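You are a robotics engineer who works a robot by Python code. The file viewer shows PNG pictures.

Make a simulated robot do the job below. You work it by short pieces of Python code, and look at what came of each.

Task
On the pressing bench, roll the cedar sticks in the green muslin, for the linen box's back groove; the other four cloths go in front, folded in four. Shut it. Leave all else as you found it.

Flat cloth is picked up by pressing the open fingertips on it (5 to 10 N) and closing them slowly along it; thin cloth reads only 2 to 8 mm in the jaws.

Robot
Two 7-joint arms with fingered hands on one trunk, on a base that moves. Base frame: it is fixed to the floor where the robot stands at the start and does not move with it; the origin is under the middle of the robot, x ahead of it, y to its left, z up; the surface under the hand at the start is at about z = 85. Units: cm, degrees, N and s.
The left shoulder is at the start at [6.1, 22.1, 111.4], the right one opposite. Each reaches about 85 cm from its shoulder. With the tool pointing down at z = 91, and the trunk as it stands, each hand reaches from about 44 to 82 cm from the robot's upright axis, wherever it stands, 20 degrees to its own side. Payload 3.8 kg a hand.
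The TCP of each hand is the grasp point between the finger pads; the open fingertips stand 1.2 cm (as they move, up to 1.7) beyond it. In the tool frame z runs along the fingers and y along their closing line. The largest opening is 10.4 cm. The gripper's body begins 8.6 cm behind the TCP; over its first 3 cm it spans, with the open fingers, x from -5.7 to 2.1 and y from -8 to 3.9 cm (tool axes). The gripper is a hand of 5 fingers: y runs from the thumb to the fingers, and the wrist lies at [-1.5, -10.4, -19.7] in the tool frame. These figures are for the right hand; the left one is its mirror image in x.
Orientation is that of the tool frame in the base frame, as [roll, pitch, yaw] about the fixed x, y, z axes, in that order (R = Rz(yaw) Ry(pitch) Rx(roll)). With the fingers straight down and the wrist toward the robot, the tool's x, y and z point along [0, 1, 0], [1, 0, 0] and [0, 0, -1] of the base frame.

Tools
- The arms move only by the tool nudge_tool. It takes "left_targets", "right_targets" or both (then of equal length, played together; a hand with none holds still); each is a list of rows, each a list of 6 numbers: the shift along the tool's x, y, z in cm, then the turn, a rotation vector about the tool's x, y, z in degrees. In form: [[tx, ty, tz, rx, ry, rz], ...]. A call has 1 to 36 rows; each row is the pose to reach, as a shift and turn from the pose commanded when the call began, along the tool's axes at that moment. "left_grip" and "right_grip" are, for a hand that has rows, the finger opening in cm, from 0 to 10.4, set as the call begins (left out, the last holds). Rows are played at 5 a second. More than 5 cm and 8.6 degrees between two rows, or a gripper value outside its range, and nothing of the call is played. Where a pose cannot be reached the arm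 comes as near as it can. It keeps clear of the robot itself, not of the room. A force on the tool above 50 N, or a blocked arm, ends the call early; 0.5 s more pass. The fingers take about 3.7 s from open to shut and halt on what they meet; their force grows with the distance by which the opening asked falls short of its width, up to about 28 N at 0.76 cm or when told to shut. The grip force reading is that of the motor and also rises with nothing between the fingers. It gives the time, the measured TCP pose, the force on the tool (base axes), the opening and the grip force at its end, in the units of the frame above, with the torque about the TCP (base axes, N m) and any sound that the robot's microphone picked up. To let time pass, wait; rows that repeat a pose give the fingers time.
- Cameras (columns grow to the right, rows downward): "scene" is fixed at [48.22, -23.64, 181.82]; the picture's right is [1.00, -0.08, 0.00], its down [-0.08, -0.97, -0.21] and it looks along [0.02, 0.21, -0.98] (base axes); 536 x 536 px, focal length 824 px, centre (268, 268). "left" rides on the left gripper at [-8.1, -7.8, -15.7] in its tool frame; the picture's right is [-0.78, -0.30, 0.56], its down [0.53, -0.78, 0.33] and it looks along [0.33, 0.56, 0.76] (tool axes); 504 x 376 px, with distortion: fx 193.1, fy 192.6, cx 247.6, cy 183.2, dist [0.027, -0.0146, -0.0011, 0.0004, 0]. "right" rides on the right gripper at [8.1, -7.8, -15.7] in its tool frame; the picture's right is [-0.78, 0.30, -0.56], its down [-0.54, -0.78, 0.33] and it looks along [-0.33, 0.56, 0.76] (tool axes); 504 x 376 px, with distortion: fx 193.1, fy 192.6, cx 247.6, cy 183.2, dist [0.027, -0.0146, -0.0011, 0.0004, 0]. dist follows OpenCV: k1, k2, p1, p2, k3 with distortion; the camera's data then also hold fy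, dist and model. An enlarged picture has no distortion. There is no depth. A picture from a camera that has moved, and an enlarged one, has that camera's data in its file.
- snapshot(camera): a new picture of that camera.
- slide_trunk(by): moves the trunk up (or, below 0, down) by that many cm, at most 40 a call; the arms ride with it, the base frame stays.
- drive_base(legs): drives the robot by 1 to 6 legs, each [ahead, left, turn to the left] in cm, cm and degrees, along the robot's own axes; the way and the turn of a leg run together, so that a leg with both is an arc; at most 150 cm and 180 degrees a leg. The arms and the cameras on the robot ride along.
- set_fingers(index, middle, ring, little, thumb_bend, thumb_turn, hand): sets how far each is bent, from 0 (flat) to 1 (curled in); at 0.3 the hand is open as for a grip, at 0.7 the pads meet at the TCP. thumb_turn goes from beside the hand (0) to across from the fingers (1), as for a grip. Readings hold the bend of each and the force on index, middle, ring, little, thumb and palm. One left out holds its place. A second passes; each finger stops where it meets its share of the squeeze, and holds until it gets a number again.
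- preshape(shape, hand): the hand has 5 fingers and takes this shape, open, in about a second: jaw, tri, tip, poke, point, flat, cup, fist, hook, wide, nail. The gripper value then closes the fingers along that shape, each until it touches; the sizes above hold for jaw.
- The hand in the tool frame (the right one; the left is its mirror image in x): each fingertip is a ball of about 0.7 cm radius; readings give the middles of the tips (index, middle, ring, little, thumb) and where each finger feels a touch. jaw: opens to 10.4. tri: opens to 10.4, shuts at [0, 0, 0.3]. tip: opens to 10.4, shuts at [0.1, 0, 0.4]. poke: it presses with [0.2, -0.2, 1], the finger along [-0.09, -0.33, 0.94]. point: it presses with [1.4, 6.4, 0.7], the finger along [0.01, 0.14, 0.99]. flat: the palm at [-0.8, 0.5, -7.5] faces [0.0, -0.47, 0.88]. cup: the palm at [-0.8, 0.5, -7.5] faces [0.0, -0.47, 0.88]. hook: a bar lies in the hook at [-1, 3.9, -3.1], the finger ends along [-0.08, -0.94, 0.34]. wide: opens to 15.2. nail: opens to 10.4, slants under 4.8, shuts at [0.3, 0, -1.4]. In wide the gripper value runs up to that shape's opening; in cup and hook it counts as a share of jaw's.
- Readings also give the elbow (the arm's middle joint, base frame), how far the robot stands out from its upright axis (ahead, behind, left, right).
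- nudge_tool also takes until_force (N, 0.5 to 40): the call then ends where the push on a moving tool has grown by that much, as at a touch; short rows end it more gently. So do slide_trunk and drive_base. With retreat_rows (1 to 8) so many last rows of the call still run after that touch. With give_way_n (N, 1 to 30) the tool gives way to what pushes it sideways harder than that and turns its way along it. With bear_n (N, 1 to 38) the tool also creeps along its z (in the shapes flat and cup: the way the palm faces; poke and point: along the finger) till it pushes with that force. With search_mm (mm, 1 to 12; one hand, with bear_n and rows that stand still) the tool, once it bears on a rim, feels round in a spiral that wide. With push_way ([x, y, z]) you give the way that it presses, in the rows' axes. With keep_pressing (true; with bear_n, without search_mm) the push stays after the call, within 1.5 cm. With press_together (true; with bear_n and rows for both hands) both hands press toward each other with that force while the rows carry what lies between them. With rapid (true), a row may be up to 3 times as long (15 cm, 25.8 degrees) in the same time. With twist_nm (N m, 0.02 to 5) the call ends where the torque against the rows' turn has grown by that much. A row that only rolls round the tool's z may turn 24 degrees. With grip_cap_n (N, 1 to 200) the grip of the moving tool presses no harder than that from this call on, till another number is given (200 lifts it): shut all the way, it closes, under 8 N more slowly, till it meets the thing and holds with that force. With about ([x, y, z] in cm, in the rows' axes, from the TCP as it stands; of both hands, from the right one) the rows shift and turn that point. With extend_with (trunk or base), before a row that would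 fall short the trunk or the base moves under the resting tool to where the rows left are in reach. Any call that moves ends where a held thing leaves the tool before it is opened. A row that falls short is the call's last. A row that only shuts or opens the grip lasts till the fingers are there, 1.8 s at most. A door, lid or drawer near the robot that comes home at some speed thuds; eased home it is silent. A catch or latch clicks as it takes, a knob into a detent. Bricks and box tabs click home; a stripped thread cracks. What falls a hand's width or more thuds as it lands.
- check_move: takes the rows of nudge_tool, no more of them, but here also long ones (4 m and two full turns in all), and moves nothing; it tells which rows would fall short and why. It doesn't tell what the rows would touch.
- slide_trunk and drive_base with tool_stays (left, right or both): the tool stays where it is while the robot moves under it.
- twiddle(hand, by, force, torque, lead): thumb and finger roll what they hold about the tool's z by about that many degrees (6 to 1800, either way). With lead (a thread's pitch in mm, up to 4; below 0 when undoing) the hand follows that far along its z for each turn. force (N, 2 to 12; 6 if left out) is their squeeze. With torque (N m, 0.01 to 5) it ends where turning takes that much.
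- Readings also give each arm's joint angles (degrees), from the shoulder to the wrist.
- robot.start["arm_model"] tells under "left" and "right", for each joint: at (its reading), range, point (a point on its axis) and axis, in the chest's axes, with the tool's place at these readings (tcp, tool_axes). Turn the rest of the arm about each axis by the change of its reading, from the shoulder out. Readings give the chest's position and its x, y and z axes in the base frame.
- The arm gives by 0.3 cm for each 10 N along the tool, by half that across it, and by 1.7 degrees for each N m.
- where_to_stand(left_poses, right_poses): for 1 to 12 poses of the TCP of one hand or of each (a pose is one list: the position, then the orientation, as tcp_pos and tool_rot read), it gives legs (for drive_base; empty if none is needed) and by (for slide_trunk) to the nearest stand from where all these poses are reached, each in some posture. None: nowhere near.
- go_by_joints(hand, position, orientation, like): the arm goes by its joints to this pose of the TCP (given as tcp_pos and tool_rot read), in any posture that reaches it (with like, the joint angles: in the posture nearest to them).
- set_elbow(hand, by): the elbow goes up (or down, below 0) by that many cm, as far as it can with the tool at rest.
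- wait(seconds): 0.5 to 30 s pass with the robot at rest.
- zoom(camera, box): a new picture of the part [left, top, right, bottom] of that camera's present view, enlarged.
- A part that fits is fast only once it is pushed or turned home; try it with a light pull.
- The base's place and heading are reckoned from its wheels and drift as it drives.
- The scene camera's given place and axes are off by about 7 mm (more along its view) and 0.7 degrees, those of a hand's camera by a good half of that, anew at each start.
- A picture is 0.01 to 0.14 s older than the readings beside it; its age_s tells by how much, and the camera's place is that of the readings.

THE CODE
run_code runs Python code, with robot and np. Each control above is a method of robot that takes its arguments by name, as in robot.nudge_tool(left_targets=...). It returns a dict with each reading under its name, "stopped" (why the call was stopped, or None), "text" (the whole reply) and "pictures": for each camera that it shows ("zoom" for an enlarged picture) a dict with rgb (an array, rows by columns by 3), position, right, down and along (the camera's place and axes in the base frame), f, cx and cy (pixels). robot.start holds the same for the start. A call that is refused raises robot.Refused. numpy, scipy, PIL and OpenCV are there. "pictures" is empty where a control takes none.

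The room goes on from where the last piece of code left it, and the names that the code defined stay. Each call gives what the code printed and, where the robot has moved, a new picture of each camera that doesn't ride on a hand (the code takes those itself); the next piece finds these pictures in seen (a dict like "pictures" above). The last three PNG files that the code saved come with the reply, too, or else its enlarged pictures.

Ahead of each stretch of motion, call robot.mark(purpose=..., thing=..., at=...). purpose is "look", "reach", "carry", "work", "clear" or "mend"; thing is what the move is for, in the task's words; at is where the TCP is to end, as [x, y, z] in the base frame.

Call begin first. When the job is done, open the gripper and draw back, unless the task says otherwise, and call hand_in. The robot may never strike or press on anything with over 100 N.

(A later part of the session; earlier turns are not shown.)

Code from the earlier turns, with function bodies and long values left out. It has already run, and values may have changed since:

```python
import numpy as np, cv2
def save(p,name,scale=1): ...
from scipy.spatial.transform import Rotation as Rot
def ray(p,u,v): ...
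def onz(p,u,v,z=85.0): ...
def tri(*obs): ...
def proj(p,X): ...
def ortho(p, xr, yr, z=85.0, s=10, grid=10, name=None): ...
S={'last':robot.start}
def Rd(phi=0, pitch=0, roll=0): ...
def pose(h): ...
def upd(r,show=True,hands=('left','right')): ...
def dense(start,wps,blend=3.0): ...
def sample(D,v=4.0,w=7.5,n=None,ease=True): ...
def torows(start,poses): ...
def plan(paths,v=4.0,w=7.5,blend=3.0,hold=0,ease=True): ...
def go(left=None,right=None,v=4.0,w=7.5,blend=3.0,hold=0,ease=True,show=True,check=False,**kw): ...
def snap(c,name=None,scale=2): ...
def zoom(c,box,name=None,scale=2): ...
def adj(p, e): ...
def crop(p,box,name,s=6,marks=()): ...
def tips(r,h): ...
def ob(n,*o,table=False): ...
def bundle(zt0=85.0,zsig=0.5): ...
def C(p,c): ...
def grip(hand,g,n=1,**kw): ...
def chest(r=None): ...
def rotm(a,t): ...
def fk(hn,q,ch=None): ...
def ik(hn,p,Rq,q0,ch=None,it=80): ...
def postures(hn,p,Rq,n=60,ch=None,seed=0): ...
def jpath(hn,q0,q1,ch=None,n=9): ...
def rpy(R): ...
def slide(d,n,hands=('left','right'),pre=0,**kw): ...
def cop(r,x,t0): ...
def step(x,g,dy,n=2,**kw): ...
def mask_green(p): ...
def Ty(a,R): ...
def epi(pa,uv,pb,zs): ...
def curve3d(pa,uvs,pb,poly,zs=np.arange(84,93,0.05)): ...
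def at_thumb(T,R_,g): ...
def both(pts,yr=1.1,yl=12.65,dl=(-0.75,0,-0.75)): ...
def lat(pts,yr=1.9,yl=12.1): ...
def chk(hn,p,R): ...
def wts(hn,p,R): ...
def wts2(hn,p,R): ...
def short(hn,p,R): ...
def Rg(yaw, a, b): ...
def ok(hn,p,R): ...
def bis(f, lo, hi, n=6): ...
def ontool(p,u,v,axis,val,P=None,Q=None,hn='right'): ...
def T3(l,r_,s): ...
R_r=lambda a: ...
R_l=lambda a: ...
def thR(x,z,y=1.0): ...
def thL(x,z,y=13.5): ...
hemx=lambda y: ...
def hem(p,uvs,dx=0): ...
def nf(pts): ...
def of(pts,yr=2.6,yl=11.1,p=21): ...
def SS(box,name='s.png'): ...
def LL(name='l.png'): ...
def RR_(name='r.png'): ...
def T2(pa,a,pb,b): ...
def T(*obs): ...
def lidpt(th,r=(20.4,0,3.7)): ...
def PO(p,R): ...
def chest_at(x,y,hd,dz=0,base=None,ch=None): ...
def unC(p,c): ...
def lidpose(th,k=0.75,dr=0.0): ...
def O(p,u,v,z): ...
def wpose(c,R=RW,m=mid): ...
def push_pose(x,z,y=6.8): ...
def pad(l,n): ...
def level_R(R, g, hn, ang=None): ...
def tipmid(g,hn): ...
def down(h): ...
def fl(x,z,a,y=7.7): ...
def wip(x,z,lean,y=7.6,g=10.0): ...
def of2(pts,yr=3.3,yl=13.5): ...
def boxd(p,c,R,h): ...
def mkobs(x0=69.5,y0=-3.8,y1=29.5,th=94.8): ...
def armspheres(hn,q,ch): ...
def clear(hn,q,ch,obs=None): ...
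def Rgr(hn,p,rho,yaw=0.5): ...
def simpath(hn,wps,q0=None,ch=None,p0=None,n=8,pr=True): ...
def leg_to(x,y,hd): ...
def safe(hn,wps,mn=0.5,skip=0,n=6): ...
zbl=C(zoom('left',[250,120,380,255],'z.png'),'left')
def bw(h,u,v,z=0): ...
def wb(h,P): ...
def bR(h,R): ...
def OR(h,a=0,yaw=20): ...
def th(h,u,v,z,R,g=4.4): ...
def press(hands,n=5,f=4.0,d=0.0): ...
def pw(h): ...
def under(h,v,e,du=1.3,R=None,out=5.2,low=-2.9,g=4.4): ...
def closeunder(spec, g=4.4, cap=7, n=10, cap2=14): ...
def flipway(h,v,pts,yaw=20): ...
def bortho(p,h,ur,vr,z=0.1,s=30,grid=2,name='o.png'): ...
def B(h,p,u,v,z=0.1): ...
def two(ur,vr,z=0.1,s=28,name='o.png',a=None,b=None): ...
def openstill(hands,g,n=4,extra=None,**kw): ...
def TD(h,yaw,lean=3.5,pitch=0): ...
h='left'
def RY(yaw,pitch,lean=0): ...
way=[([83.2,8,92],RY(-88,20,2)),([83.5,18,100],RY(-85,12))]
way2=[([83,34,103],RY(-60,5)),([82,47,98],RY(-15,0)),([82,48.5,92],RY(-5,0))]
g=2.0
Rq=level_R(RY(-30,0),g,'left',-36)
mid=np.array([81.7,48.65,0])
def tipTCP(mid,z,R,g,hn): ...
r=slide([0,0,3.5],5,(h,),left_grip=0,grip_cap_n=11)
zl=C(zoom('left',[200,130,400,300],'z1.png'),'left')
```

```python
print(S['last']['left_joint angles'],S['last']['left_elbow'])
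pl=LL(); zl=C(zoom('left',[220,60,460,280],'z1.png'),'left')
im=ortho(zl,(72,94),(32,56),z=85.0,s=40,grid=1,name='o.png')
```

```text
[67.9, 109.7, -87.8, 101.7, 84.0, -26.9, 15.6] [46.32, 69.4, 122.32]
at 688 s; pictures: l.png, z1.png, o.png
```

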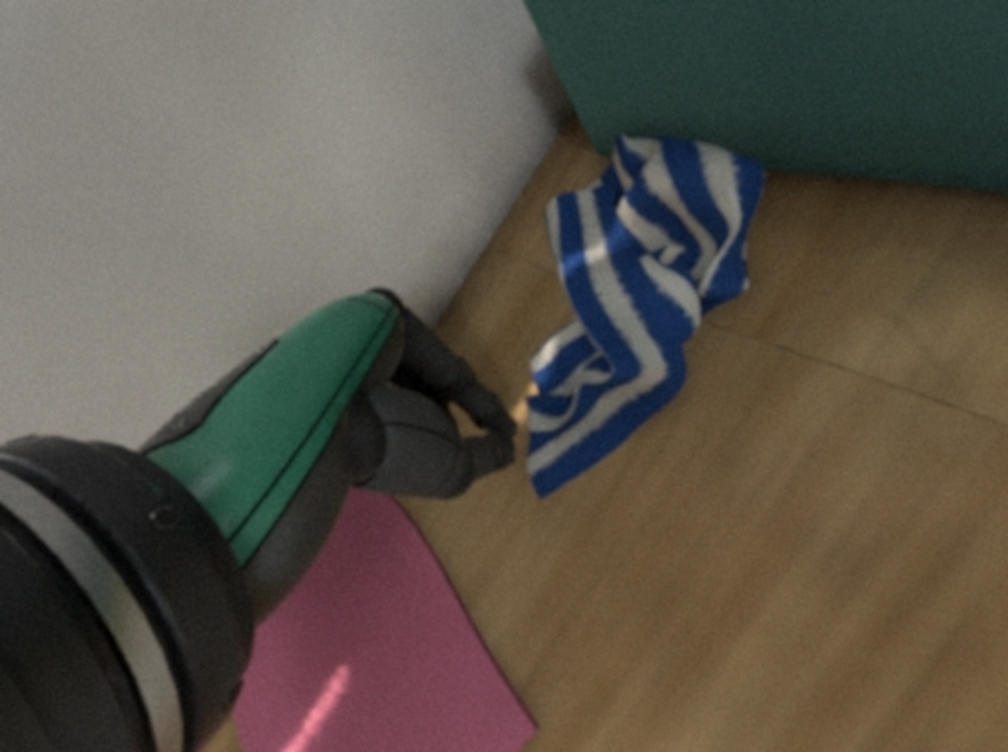

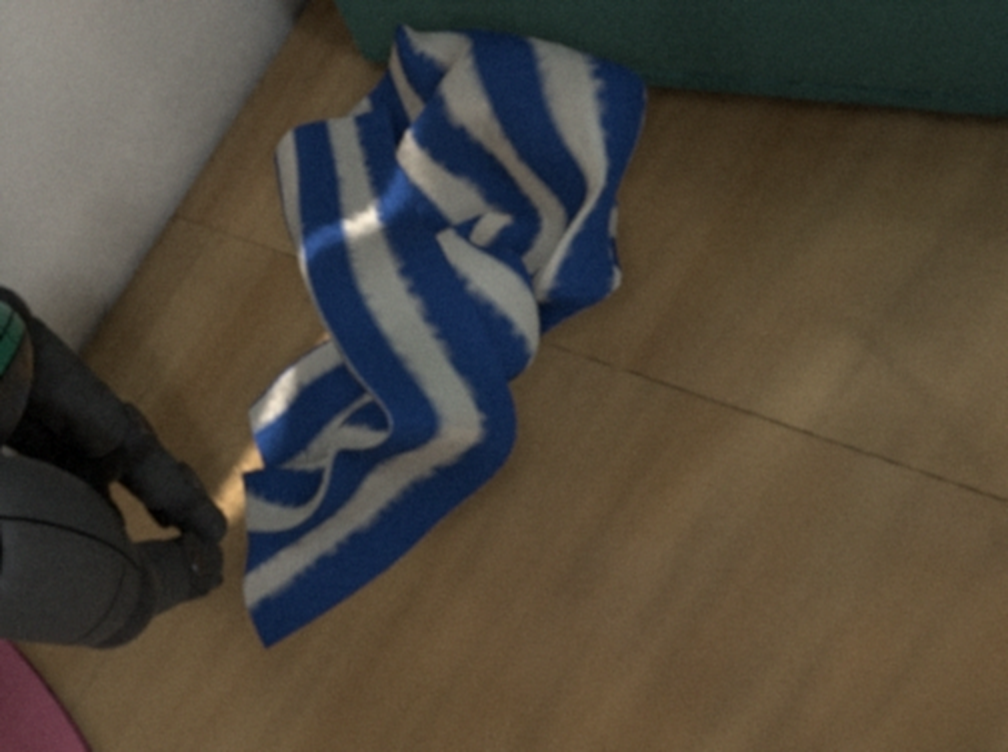

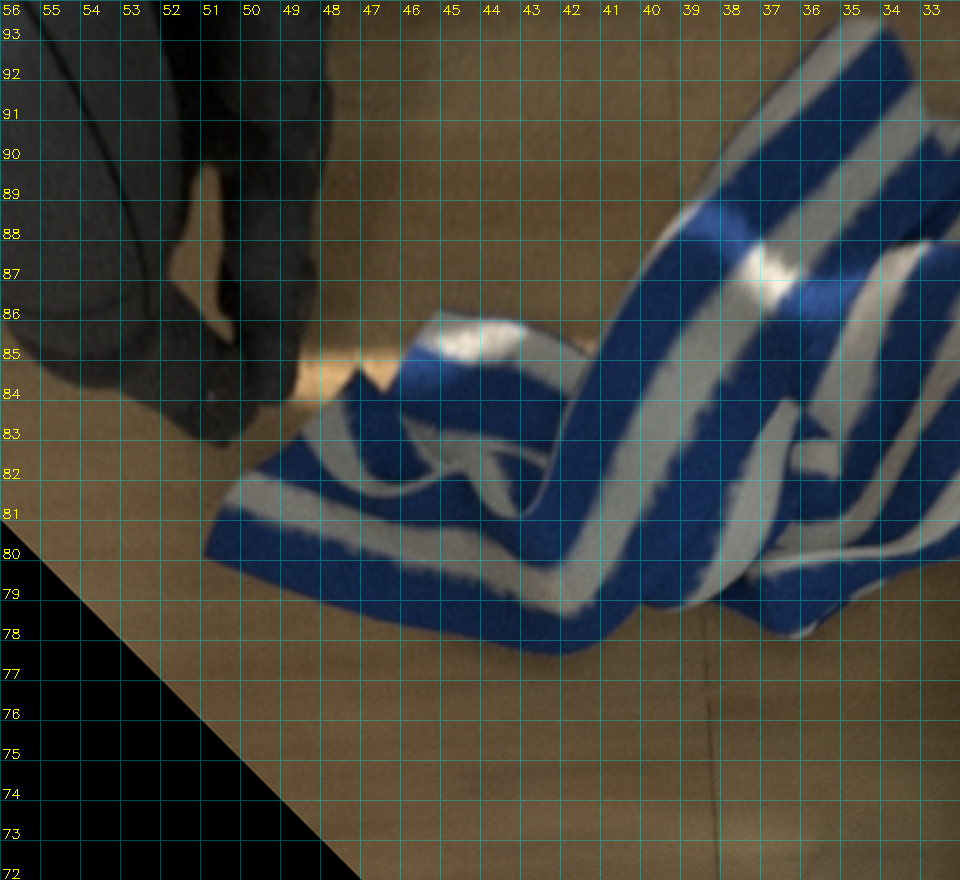

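```python
zo=dict(zbl); zo['position']=np.array(zbl['position'])+[-0.41,-0.2,0]
print(zo['position'],zl['position'])
for nm,a,b in (('tip',(221,648),(267,647)),('kink',(277,478),(243,473)),('bend white',(478,678),(470,435)),('B',(288,288),(297,126)),('hook',(522,402),(441,233)),('top right',(655,125),(470,40))):
    print(nm,T((zo,*a),(zl,*b)))
```

```text
[ 69.68  37.76 115.89] [ 70.91  45.47 104.68]
tip (array([79.09, 50.31, 87.96]), [0.41, 0.41])
kink (array([83.18, 46.97, 87.57]), [0.25, 0.25])
bend white (array([75.05, 43.23, 93.26]), [0.49, 0.49])
B (array([80.68, 41.31, 97.61]), [1.3, 1.3])
hook (array([79.65, 39.52, 91.85]), [0.23, 0.23])
top right (array([84.11, 33.44, 90.59]), [0.81, 0.81])
at 688 s; pictures: none, as the robot has not moved
```

```python
g=3.4
Rq=level_R(RY(-15,0),g,'left',-20); mid=np.array([81.8,46.8,0])
robot.mark(purpose='mend',thing='striped cloth',at=[81.8,46.8,86])
r=go(left=[(tipTCP(mid,88.8,Rq,g,h),Rq),(tipTCP(mid,86.4,Rq,g,h),Rq)],v=1.5,blend=1,left_grip=g)
r=press((h,),5,6); print(tips(r,h)[[0,4]],r['left_wrist_torque'])
zl=C(zoom('left',[200,130,380,290],'z0.png'),'left')
r=upd(robot.nudge_tool(left_targets=[[0]*6]*8,left_grip=0,grip_cap_n=7.5,bear_n=6,push_way=down(h)),True,(h,))
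r=grip(h,0,2,grip_cap_n=12)
r=slide([0,0,4],6,(h,),left_grip=0)
zl=C(zoom('left',[200,130,400,300],'z1.png'),'left')
```

```text
t 689.2 stopped: None
  left [81.91 46.99 86.76] [178.5  -0.1  76.8] F [-0.1 -0.6  0.5] gap 3.3 gf 0.1 ff [0.1, 0.0, 0.0, 0.0, 0.0, 0.0]
  >> left joints allow a turn about the tool's z of: [10.0, -150.0]
t 690.7 stopped: None
  left [81.88 46.91 85.97] [178.5   0.   76.8] F [-0.1 -0.5  8.1] gap 3.3 gf 0.0 ff [0.0, 0.0, 0.0, 0.1, 0.1, 0.0]
  >> left joints allow a turn about the tool's z of: [10.0, -160.0]
[[84.18 46.35 85.65]
 [79.49 47.59 85.58]] [0.14, 0.29, 0.03]
t 694.1 stopped: None
  left [81.87 46.96 85.96] [178.6   0.1  76.8] F [ 0.  -1.   5.8] gap 0.0 gf 7.3 ff [0.0, 0.0, 0.0, 0.2, 0.0, 0.0]
  >> left joints allow a turn about the tool's z of: [10.0, -160.0]
t 694.6 stopped: None
  left [81.9  46.97 85.96] [178.6   0.1  76.8] F [ 0.2 -1.   5.5] gap 0.0 gf 11.7 ff [0.0, 0.1, 0.1, 0.0, 0.0, 0.0]
  >> left joints allow a turn about the tool's z of: [10.0, -160.0]
t 696.4 stopped: None
  left [81.84 47.04 89.71] [178.6   0.   76.8] F [ 0.  -0.8  0.2] gap 0.0 gf 12.1 ff [0.1, 0.1, 0.1, 0.0, 0.1, 0.1]
  >> left joints allow a turn about the tool's z of: [10.0, -150.0]
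   torque left [0.11, 0.03, 0.05] None
at 697 s; pictures: scene, z0.png, z1.png
```

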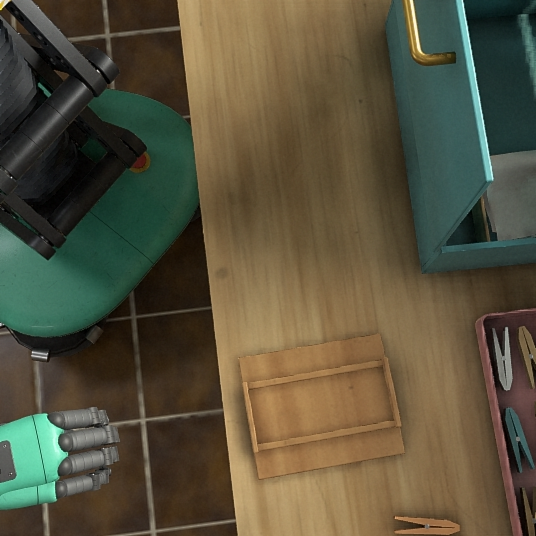

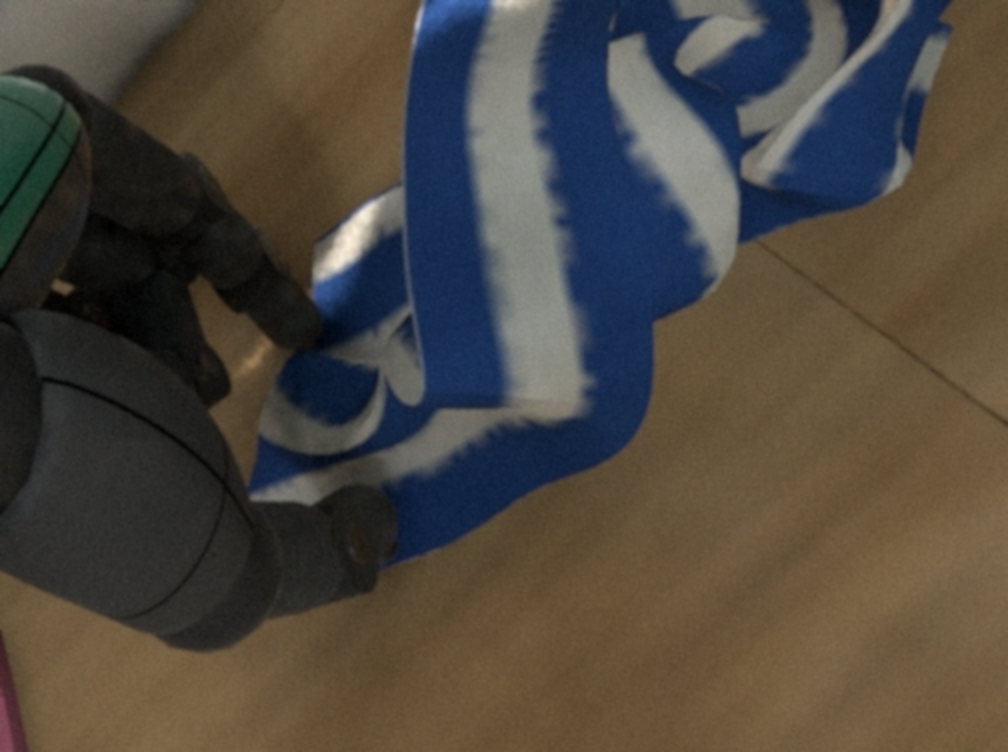

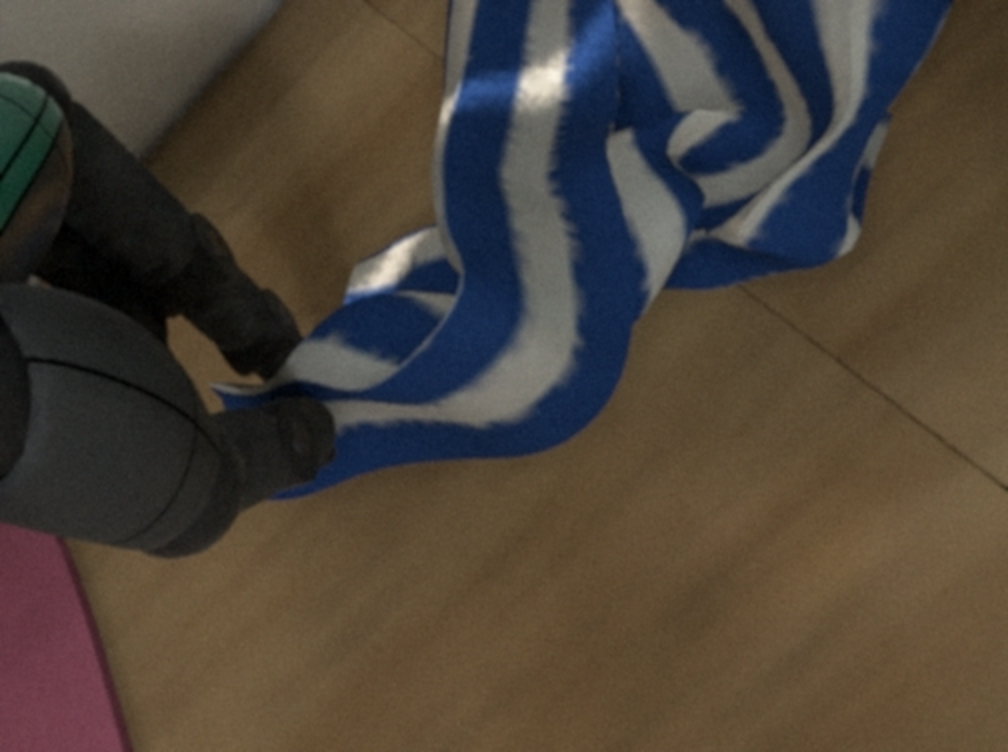

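```python
robot.mark(purpose='carry',thing='striped cloth',at=[72,47,117])
way=[([81,48,101],RY(-15,8)),([78,48,111],RY(-18,18)),([73,46,118],RY(-25,25))]
r=go(left=way,check=True)
if safe('left',way,2) and 'short' not in r['text']:
    r=go(left=way,v=3,blend=5); print(r['left_joint angles'],r['left_elbow'])
    pl=LL(); pr=RR_()
```

```text
9 rows: every row is in reach
left fingertips at the last pose, as now bent (base frame): [[73.4, 45.5, 117.8], [71.1, 48.0, 123.3], [71.3, 49.6, 123.8], [71.5, 50.8, 124.1], [72.4, 46.5, 117.3]]
worst (10.3, 'cam', 'lid') err 0.0
t 699.4 stopped: None
  left [ 73.12  46.01 117.95] [155.2   0.   65.1] F [-0.1 -0.7  0. ] gap 0.0 gf 12.1 ff [0.0, 0.1, 0.0, 0.0, 0.0, 0.0]
  >> left joints allow a turn about the tool's z of: [130.0, -160.0]
[87.9, 138.1, -61.1, 131.8, 90.6, -44.2, 22.1] [31.71, 73.31, 122.9]
at 700 s; pictures: scene, l.png, r.png
```

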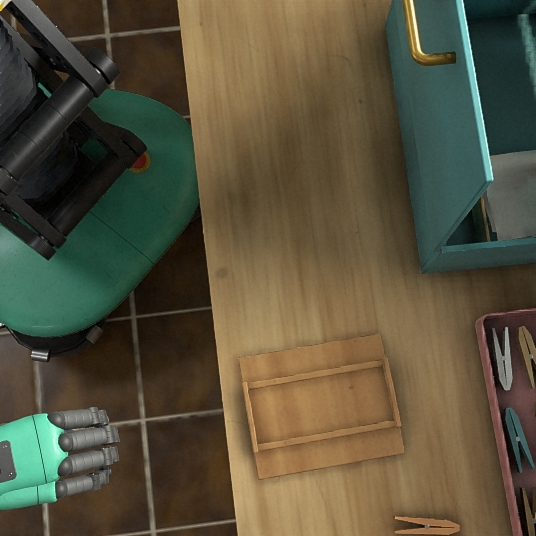

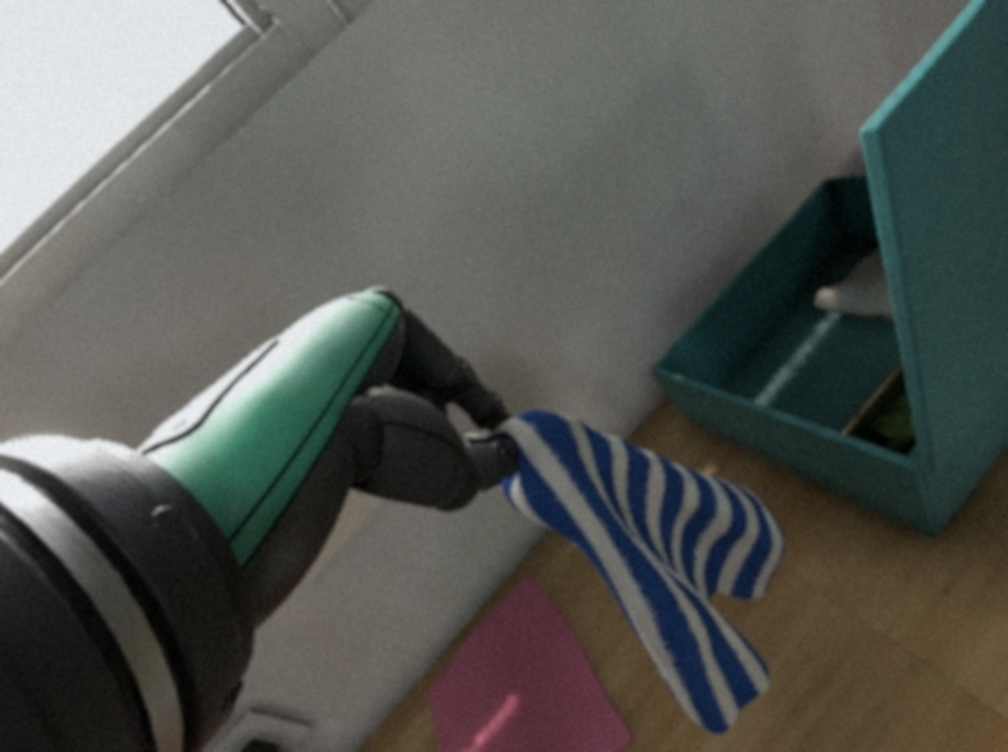

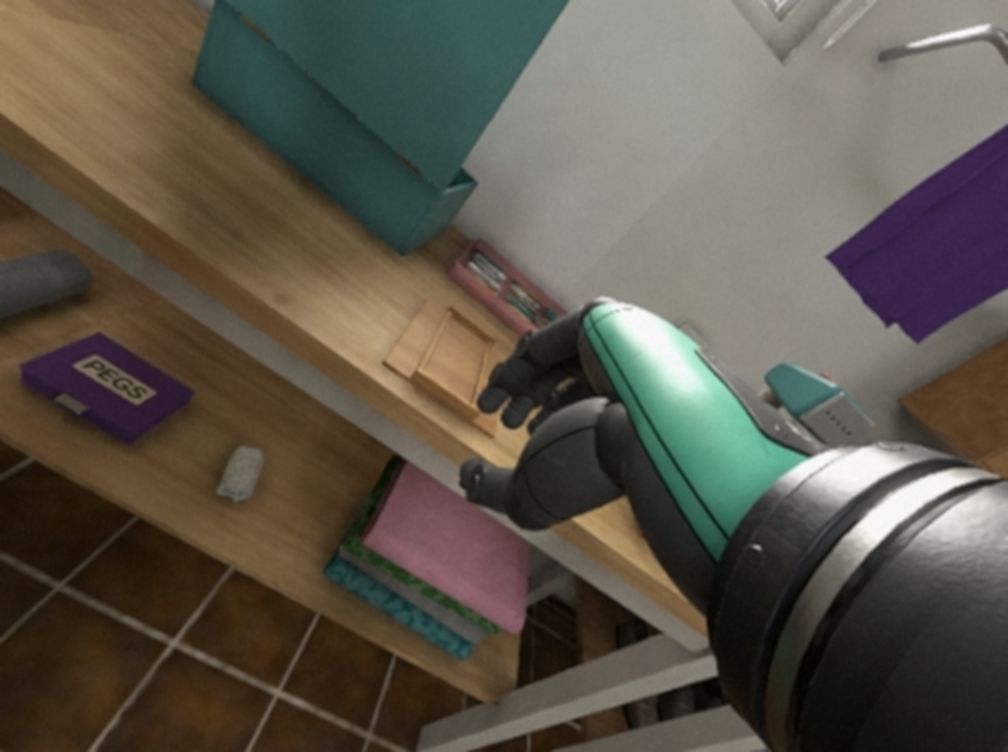

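```python
lg=leg_to(2.5,45,1.5); print(lg)
r=upd(robot.drive_base(legs=[lg],tool_stays='left'))
print(r['robot x, y, heading'],r['left_joint angles'],r['left_elbow'])
pl=LL(); pr=RR_()
```

```text
[-15.876657456063135, 9.463672677778982, 44.7]
t 710.6 stopped: None
  left [ 73.01  46.45 117.96] [155.1   0.   65.7] F [ 0.3 -0.1  0.1] gap 0.0 gf 11.8 ff [0.0, 0.1, 0.0, 0.0, 0.1, 0.1]
  right [50.52 21.64 97.82] [154.9   0.1 145.6] F [-0.1  0.5  0.2] gap 2.52 gf 0.0 ff [0.0, 0.0, 0.0, 0.1, 0.0, 0.1]
[2.14, 44.78, 2.3] [91.0, 16.3, -58.6, 67.3, 52.6, -56.8, 20.9] [33.79, 73.8, 118.11]
at 711 s; pictures: scene, l.png, r.png
```

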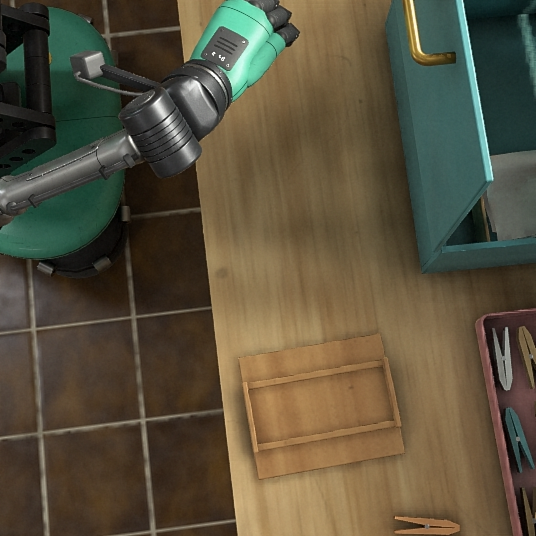

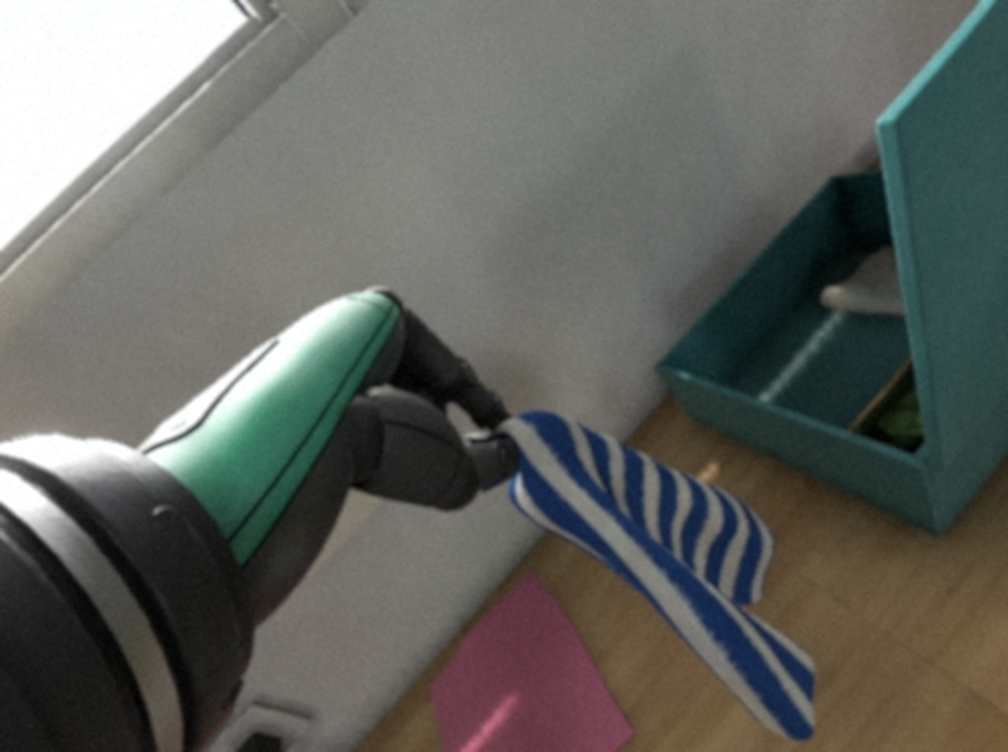

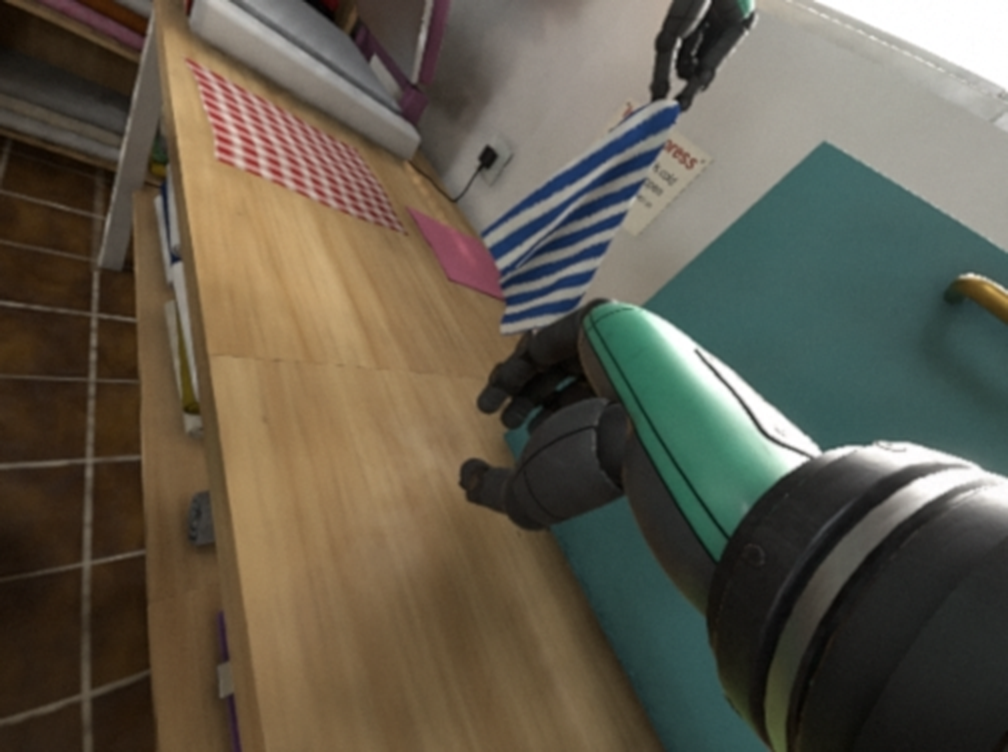

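```python
zl=C(zoom('left',[240,180,440,376],'z1.png'),'left'); zr=C(zoom('right',[215,30,375,180],'z2.png'),'right')
print(zl['position'],zr['position'],pose('left')[0],pose('right')[0])
```

```text
[ 57.14  44.89 129.02] [ 36.07  14.82 109.17] [ 73.01  46.45 117.96] [50.52 21.64 97.82]
at 711 s; pictures: z1.png, z2.png
```

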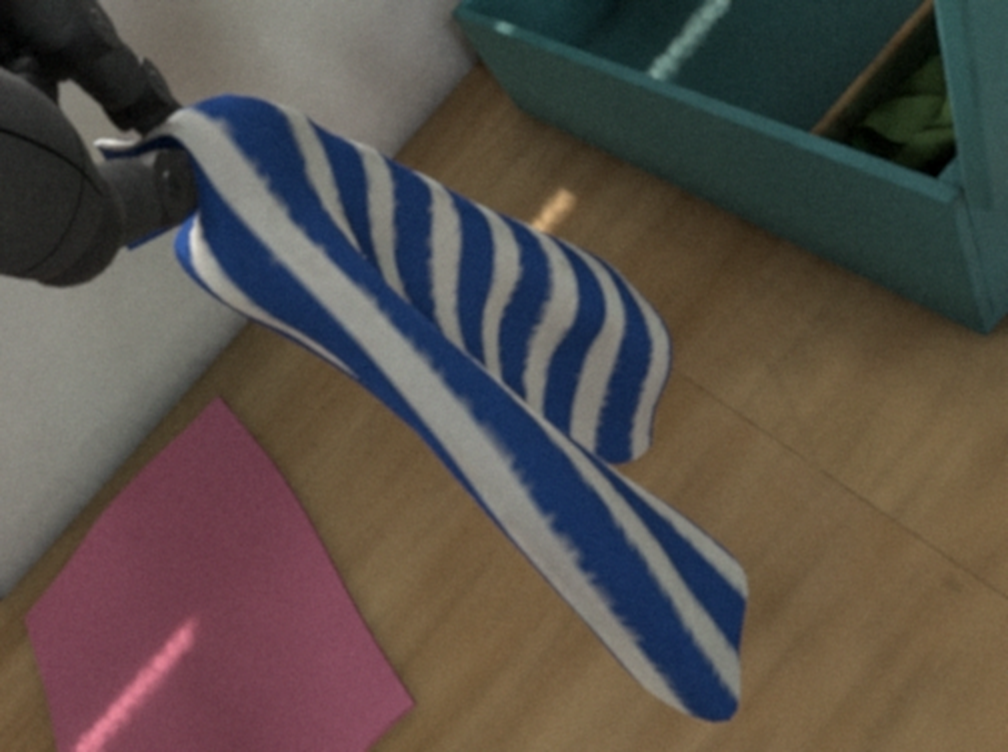

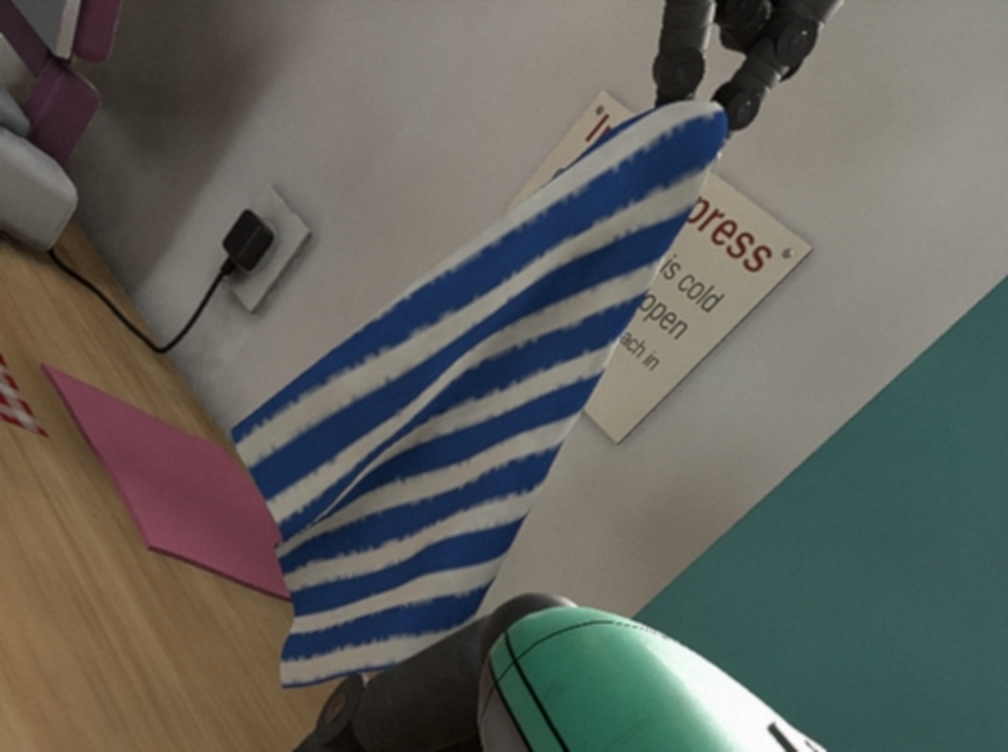

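```python
print('lobe bottom',T((zl,715,721),(zr,232,436)),'kink',T((zl,745,595),(zr,277,535)),'C',T((zl,620,462),(zr,283,686)))
def HS(appr,down=0):
    a=np.radians(appr); d=np.radians(down); z=np.array([np.cos(a)*np.cos(d),np.sin(a)*np.cos(d),-np.sin(d)]); y=np.array([np.sin(a),-np.cos(a),0]); return Rot.from_matrix(np.c_[np.cross(y,z),y,z])
Rl1=RY(15,25); Pl1=np.array([62,49,117.5])
simpath('left',[(Pl1,Rl1)])
simpath('right',[([49,31,99],HS(55,20)),([57,42,97],HS(52,15))])
r=go(left=[(Pl1,Rl1)],right=[([49,31,99],HS(55,20)),([57,42,97],HS(52,15))],check=True)
```

```text
lobe bottom (array([63.95, 47.  , 97.99]), [0.29, 0.29]) kink (array([65.84, 43.61, 96.29]), [0.69, 0.69]) C (array([73.  , 43.  , 89.07]), [0.59, 0.59])
[ 62.   49.  117.5] [  92.   18.  -67.   96.   25. -100.   70.] 0.0 [ 34.  74. 118.] (17.3, 'cam', 'lid')
[49 31 99] [-13. -14.   8. 140.  27. -55.  43.] 0.0 [ 0. 29. 91.] (13.4, 'flange', 'bench')
[57 42 97] [ -4. -23.  -6. 120.   6. -37.  51.] 0.0 [ 5. 34. 92.] (9.9, 'flange', 'bench')
18 rows: every row is in reach
left fingertips at the last pose, as now bent (base frame): [[62.5, 48.9, 117.3], [59.2, 49.2, 122.8], [58.2, 50.6, 123.3], [57.6, 51.7, 123.6], [61.1, 48.9, 116.8]]
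right fingertips at the last pose, as now bent (base frame): [[58.8, 41.3, 97.5], [58.5, 41.0, 95.9], [58.1, 40.3, 94.5], [57.2, 39.0, 93.3], [55.5, 43.5, 97.0]]
at 711 s; pictures: scene
```

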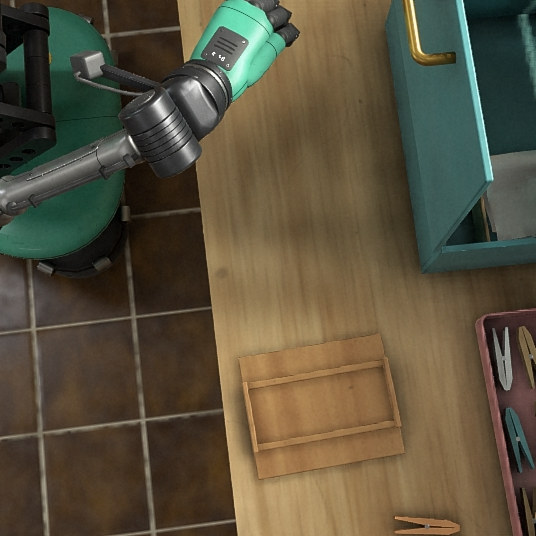

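```python
robot.mark(purpose='reach',thing='striped cloth',at=[59,42,99.5])
Pl1=np.array([66,47.5,117.5]); Rl1=RY(17,25)
wr=[([50,27,100],Rot.from_quat(Rot.concatenate([pose('right')[1],HS(48,15)]).mean().as_quat())),([52,34,100],HS(48,15))]
r=go(left=[(Pl1,Rl1)],right=wr,check=True)
if 'short' not in r['text']:
    r=go(left=[(Pl1,Rl1)],right=wr,w=6,right_grip=5.0,left_grip=0)
    robot.wait(seconds=1.0)
    print(r['left_joint angles'],r['right_joint angles'])
    pl=LL(); pr=RR_()
```

```text
16 rows: every row is in reach
left fingertips at the last pose, as now bent (base frame): [[66.5, 47.4, 117.3], [63.2, 47.6, 122.8], [62.1, 49.0, 123.3], [61.5, 50.1, 123.6], [65.1, 47.4, 116.8]]
right fingertips at the last pose, as now bent (base frame): [[53.7, 33.2, 100.5], [53.4, 32.8, 98.9], [53.0, 32.2, 97.4], [52.0, 31.0, 96.3], [50.7, 35.6, 100.0]]
t 715.5 stopped: None
  left [ 66.03  47.59 117.48] [155.    0.1 107.1] F [ 0.2 -0.8  0.2] gap 0.0 gf 12.1 ff [0.0, 0.1, 0.1, 0.1, 0.0, 0.0]
  right [ 51.96  34.08 100.08] [179.6 -75.3  48.6] F [-0.4  0.5  0.1] gap 4.96 gf 0.1 ff [0.0, 0.0, 0.0, 0.0, 0.0, 0.0]
  >> left joints allow a turn about the tool's z of: [130.0, -70.0]
  >> right joints allow a turn about the tool's z of: [0.0, -320.0]
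[93.3, 10.8, -66.9, 82.5, 22.2, -96.0, 68.1] [-11.6, -5.3, -4.3, 136.1, 6.0, -41.6, 69.2]
at 717 s; pictures: scene, l.png, r.png
```

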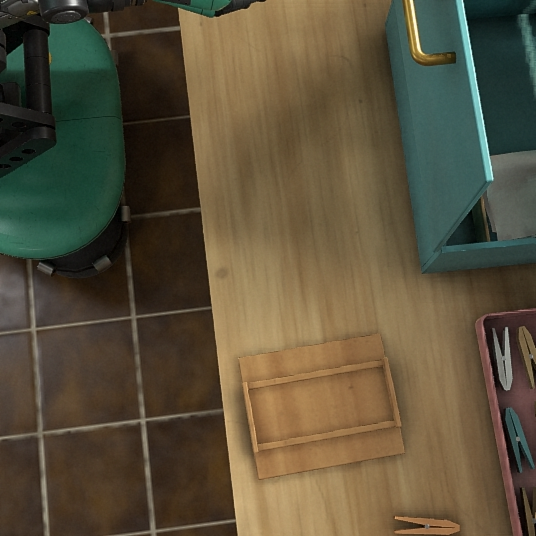

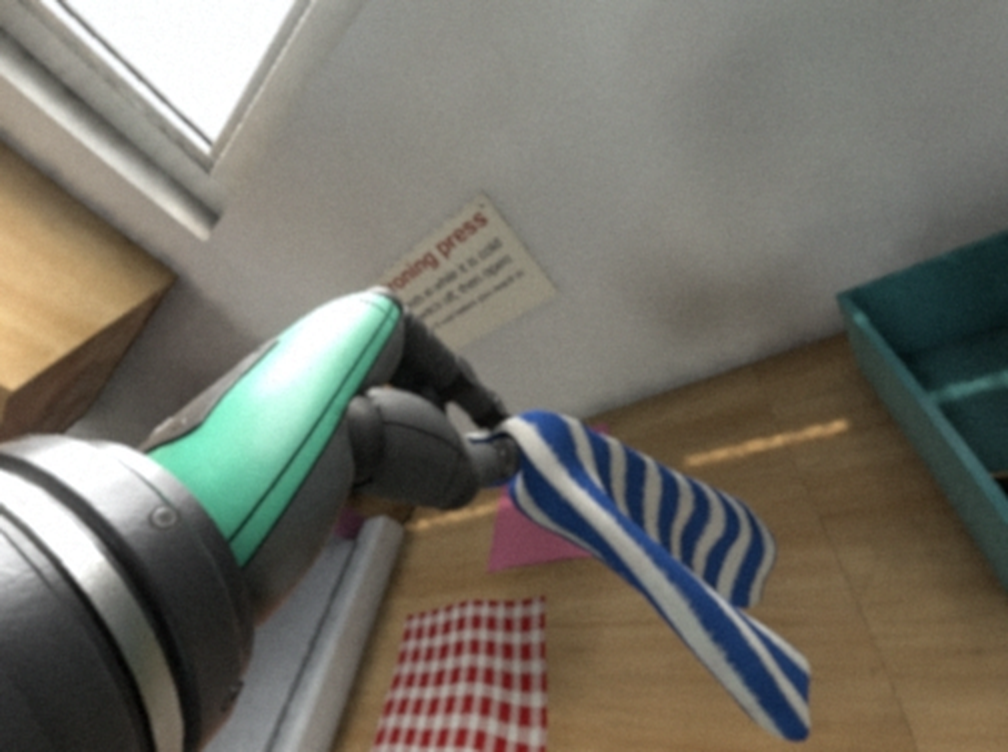

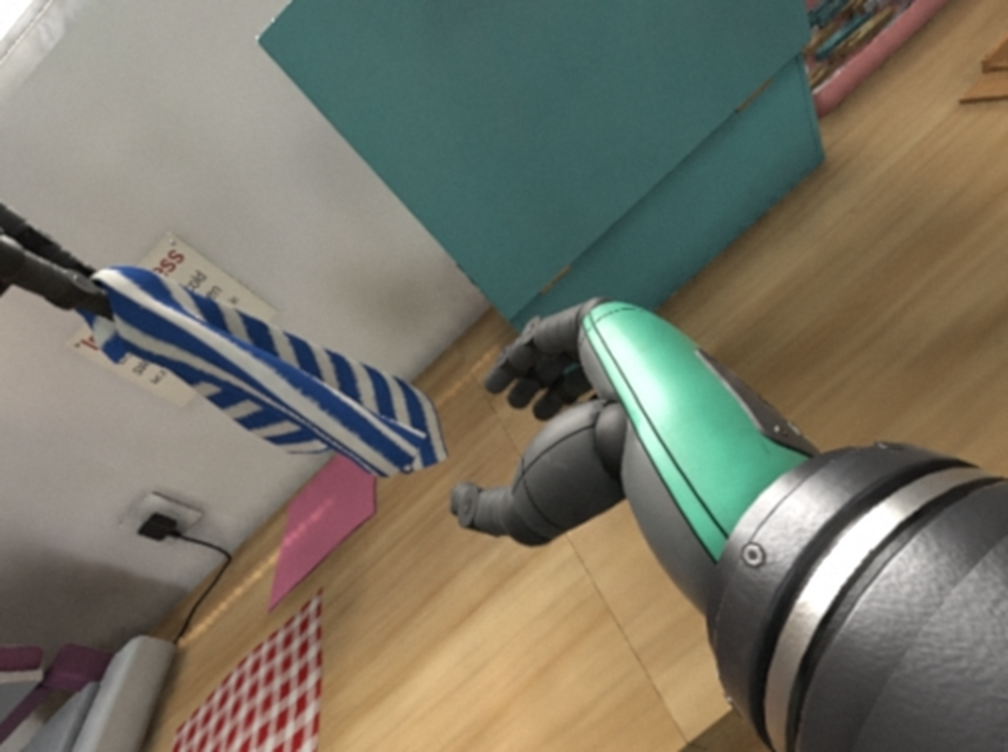

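```python
upd(robot.snapshot(camera='scene'),False)
zl=C(zoom('left',[300,250,440,376],'z1.png'),'left'); zr=C(zoom('right',[120,165,240,265],'z2.png'),'right')
print(zr['position'])
```

```text
[ 37.2   29.23 112.01]
at 717 s; pictures: z1.png, z2.png
```

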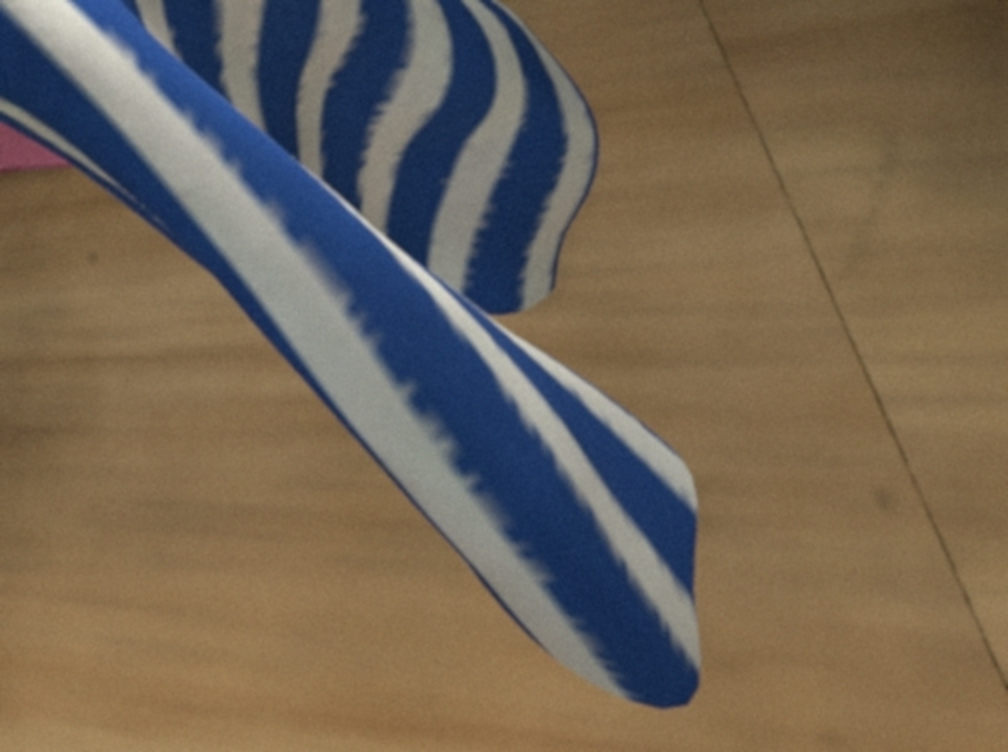

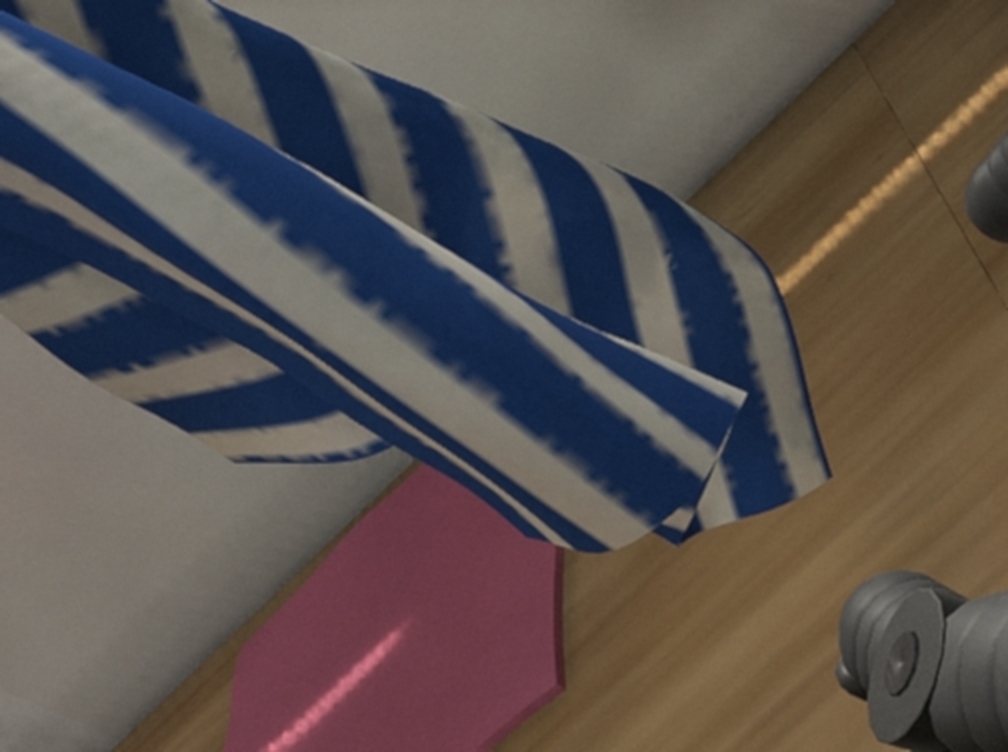

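```python
for nm,a,b in (('w2/b2',(627,698),(655,528)),('b2/w3',(699,672),(702,483)),('w3/b3',(693,600),(722,447)),('b3/w4',(696,512),(738,410)),('b1/w2',(545,648),(610,549))):
    print(nm,T((zl,*a),(zr,*b)))
A_=pose('left')[0]
for nm,uv in (('B',(527,538)),('D',(235,462))):
    o,d=ray(zr,uv[0]/2,uv[1]/2); d=d/np.linalg.norm(d)
    print(nm,[(np.round(o+d*t,1),round(float(np.linalg.norm(o+d*t-A_)),1)) for t in range(28,46,3)])
```

```text
w2/b2 (array([58.74, 42.35, 97.58]), [0.01, 0.01])
b2/w3 (array([59.26, 41.25, 97.32]), [0.08, 0.08])
w3/b3 (array([60.37, 41.05, 96.91]), [0.01, 0.01])
b3/w4 (array([61.77, 40.77, 96.44]), [0.11, 0.11])
b1/w2 (array([59.26, 43.54, 97.55]), [0.01, 0.01])
B [(array([58. , 43.4, 99.7]), 20.0), (array([60.2, 44.9, 98.4]), 20.1), (array([62.4, 46.4, 97.1]), 20.8), (array([64.7, 47.9, 95.8]), 21.8), (array([66.9, 49.5, 94.4]), 23.1), (array([69.1, 51. , 93.1]), 24.8)]
D [(array([ 58.7,  45.4, 104.2]), 15.4), (array([ 61. ,  47.1, 103.3]), 15.1), (array([ 63.3,  48.9, 102.5]), 15.3), (array([ 65.6,  50.6, 101.6]), 16.1), (array([ 67.9,  52.3, 100.8]), 17.5), (array([70.2, 54.1, 99.9]), 19.1)]
at 717 s; pictures: none, as the robot has not moved
```

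```python
Rh=HS(36,15); Pg=np.array([61.0,43.0,99.3])
wr=[(Pg-Rh.apply([0,0,5.5]),Rh),(Pg,Rh)]
r=go(right=wr,check=True)
if 'short' not in r['text']:
    r=go(right=wr,v=1.8,blend=2,right_grip=6.4)
    zl=C(zoom('left',[300,240,460,376],'z0.png'),'left')
    pr=RR_()
```

```text
5 rows: every row is in reach
right fingertips at the last pose, as now bent (base frame): [[63.3, 40.7, 99.7], [63.0, 40.4, 98.0], [62.4, 40.0, 96.6], [61.2, 38.8, 95.4], [59.3, 45.8, 99.1]]
t 719.6 stopped: None
  right [61.11 42.97 99.2 ] [179.9 -74.9  36. ] F [-0.2  0.5  0.2] gap 6.3 gf 0.1 ff [0.0, 0.0, 0.0, 0.0, 0.0, 0.0]
  >> right joints allow a turn about the tool's z of: [60.0, -220.0]
at 720 s; pictures: scene, z0.png, r.png
```

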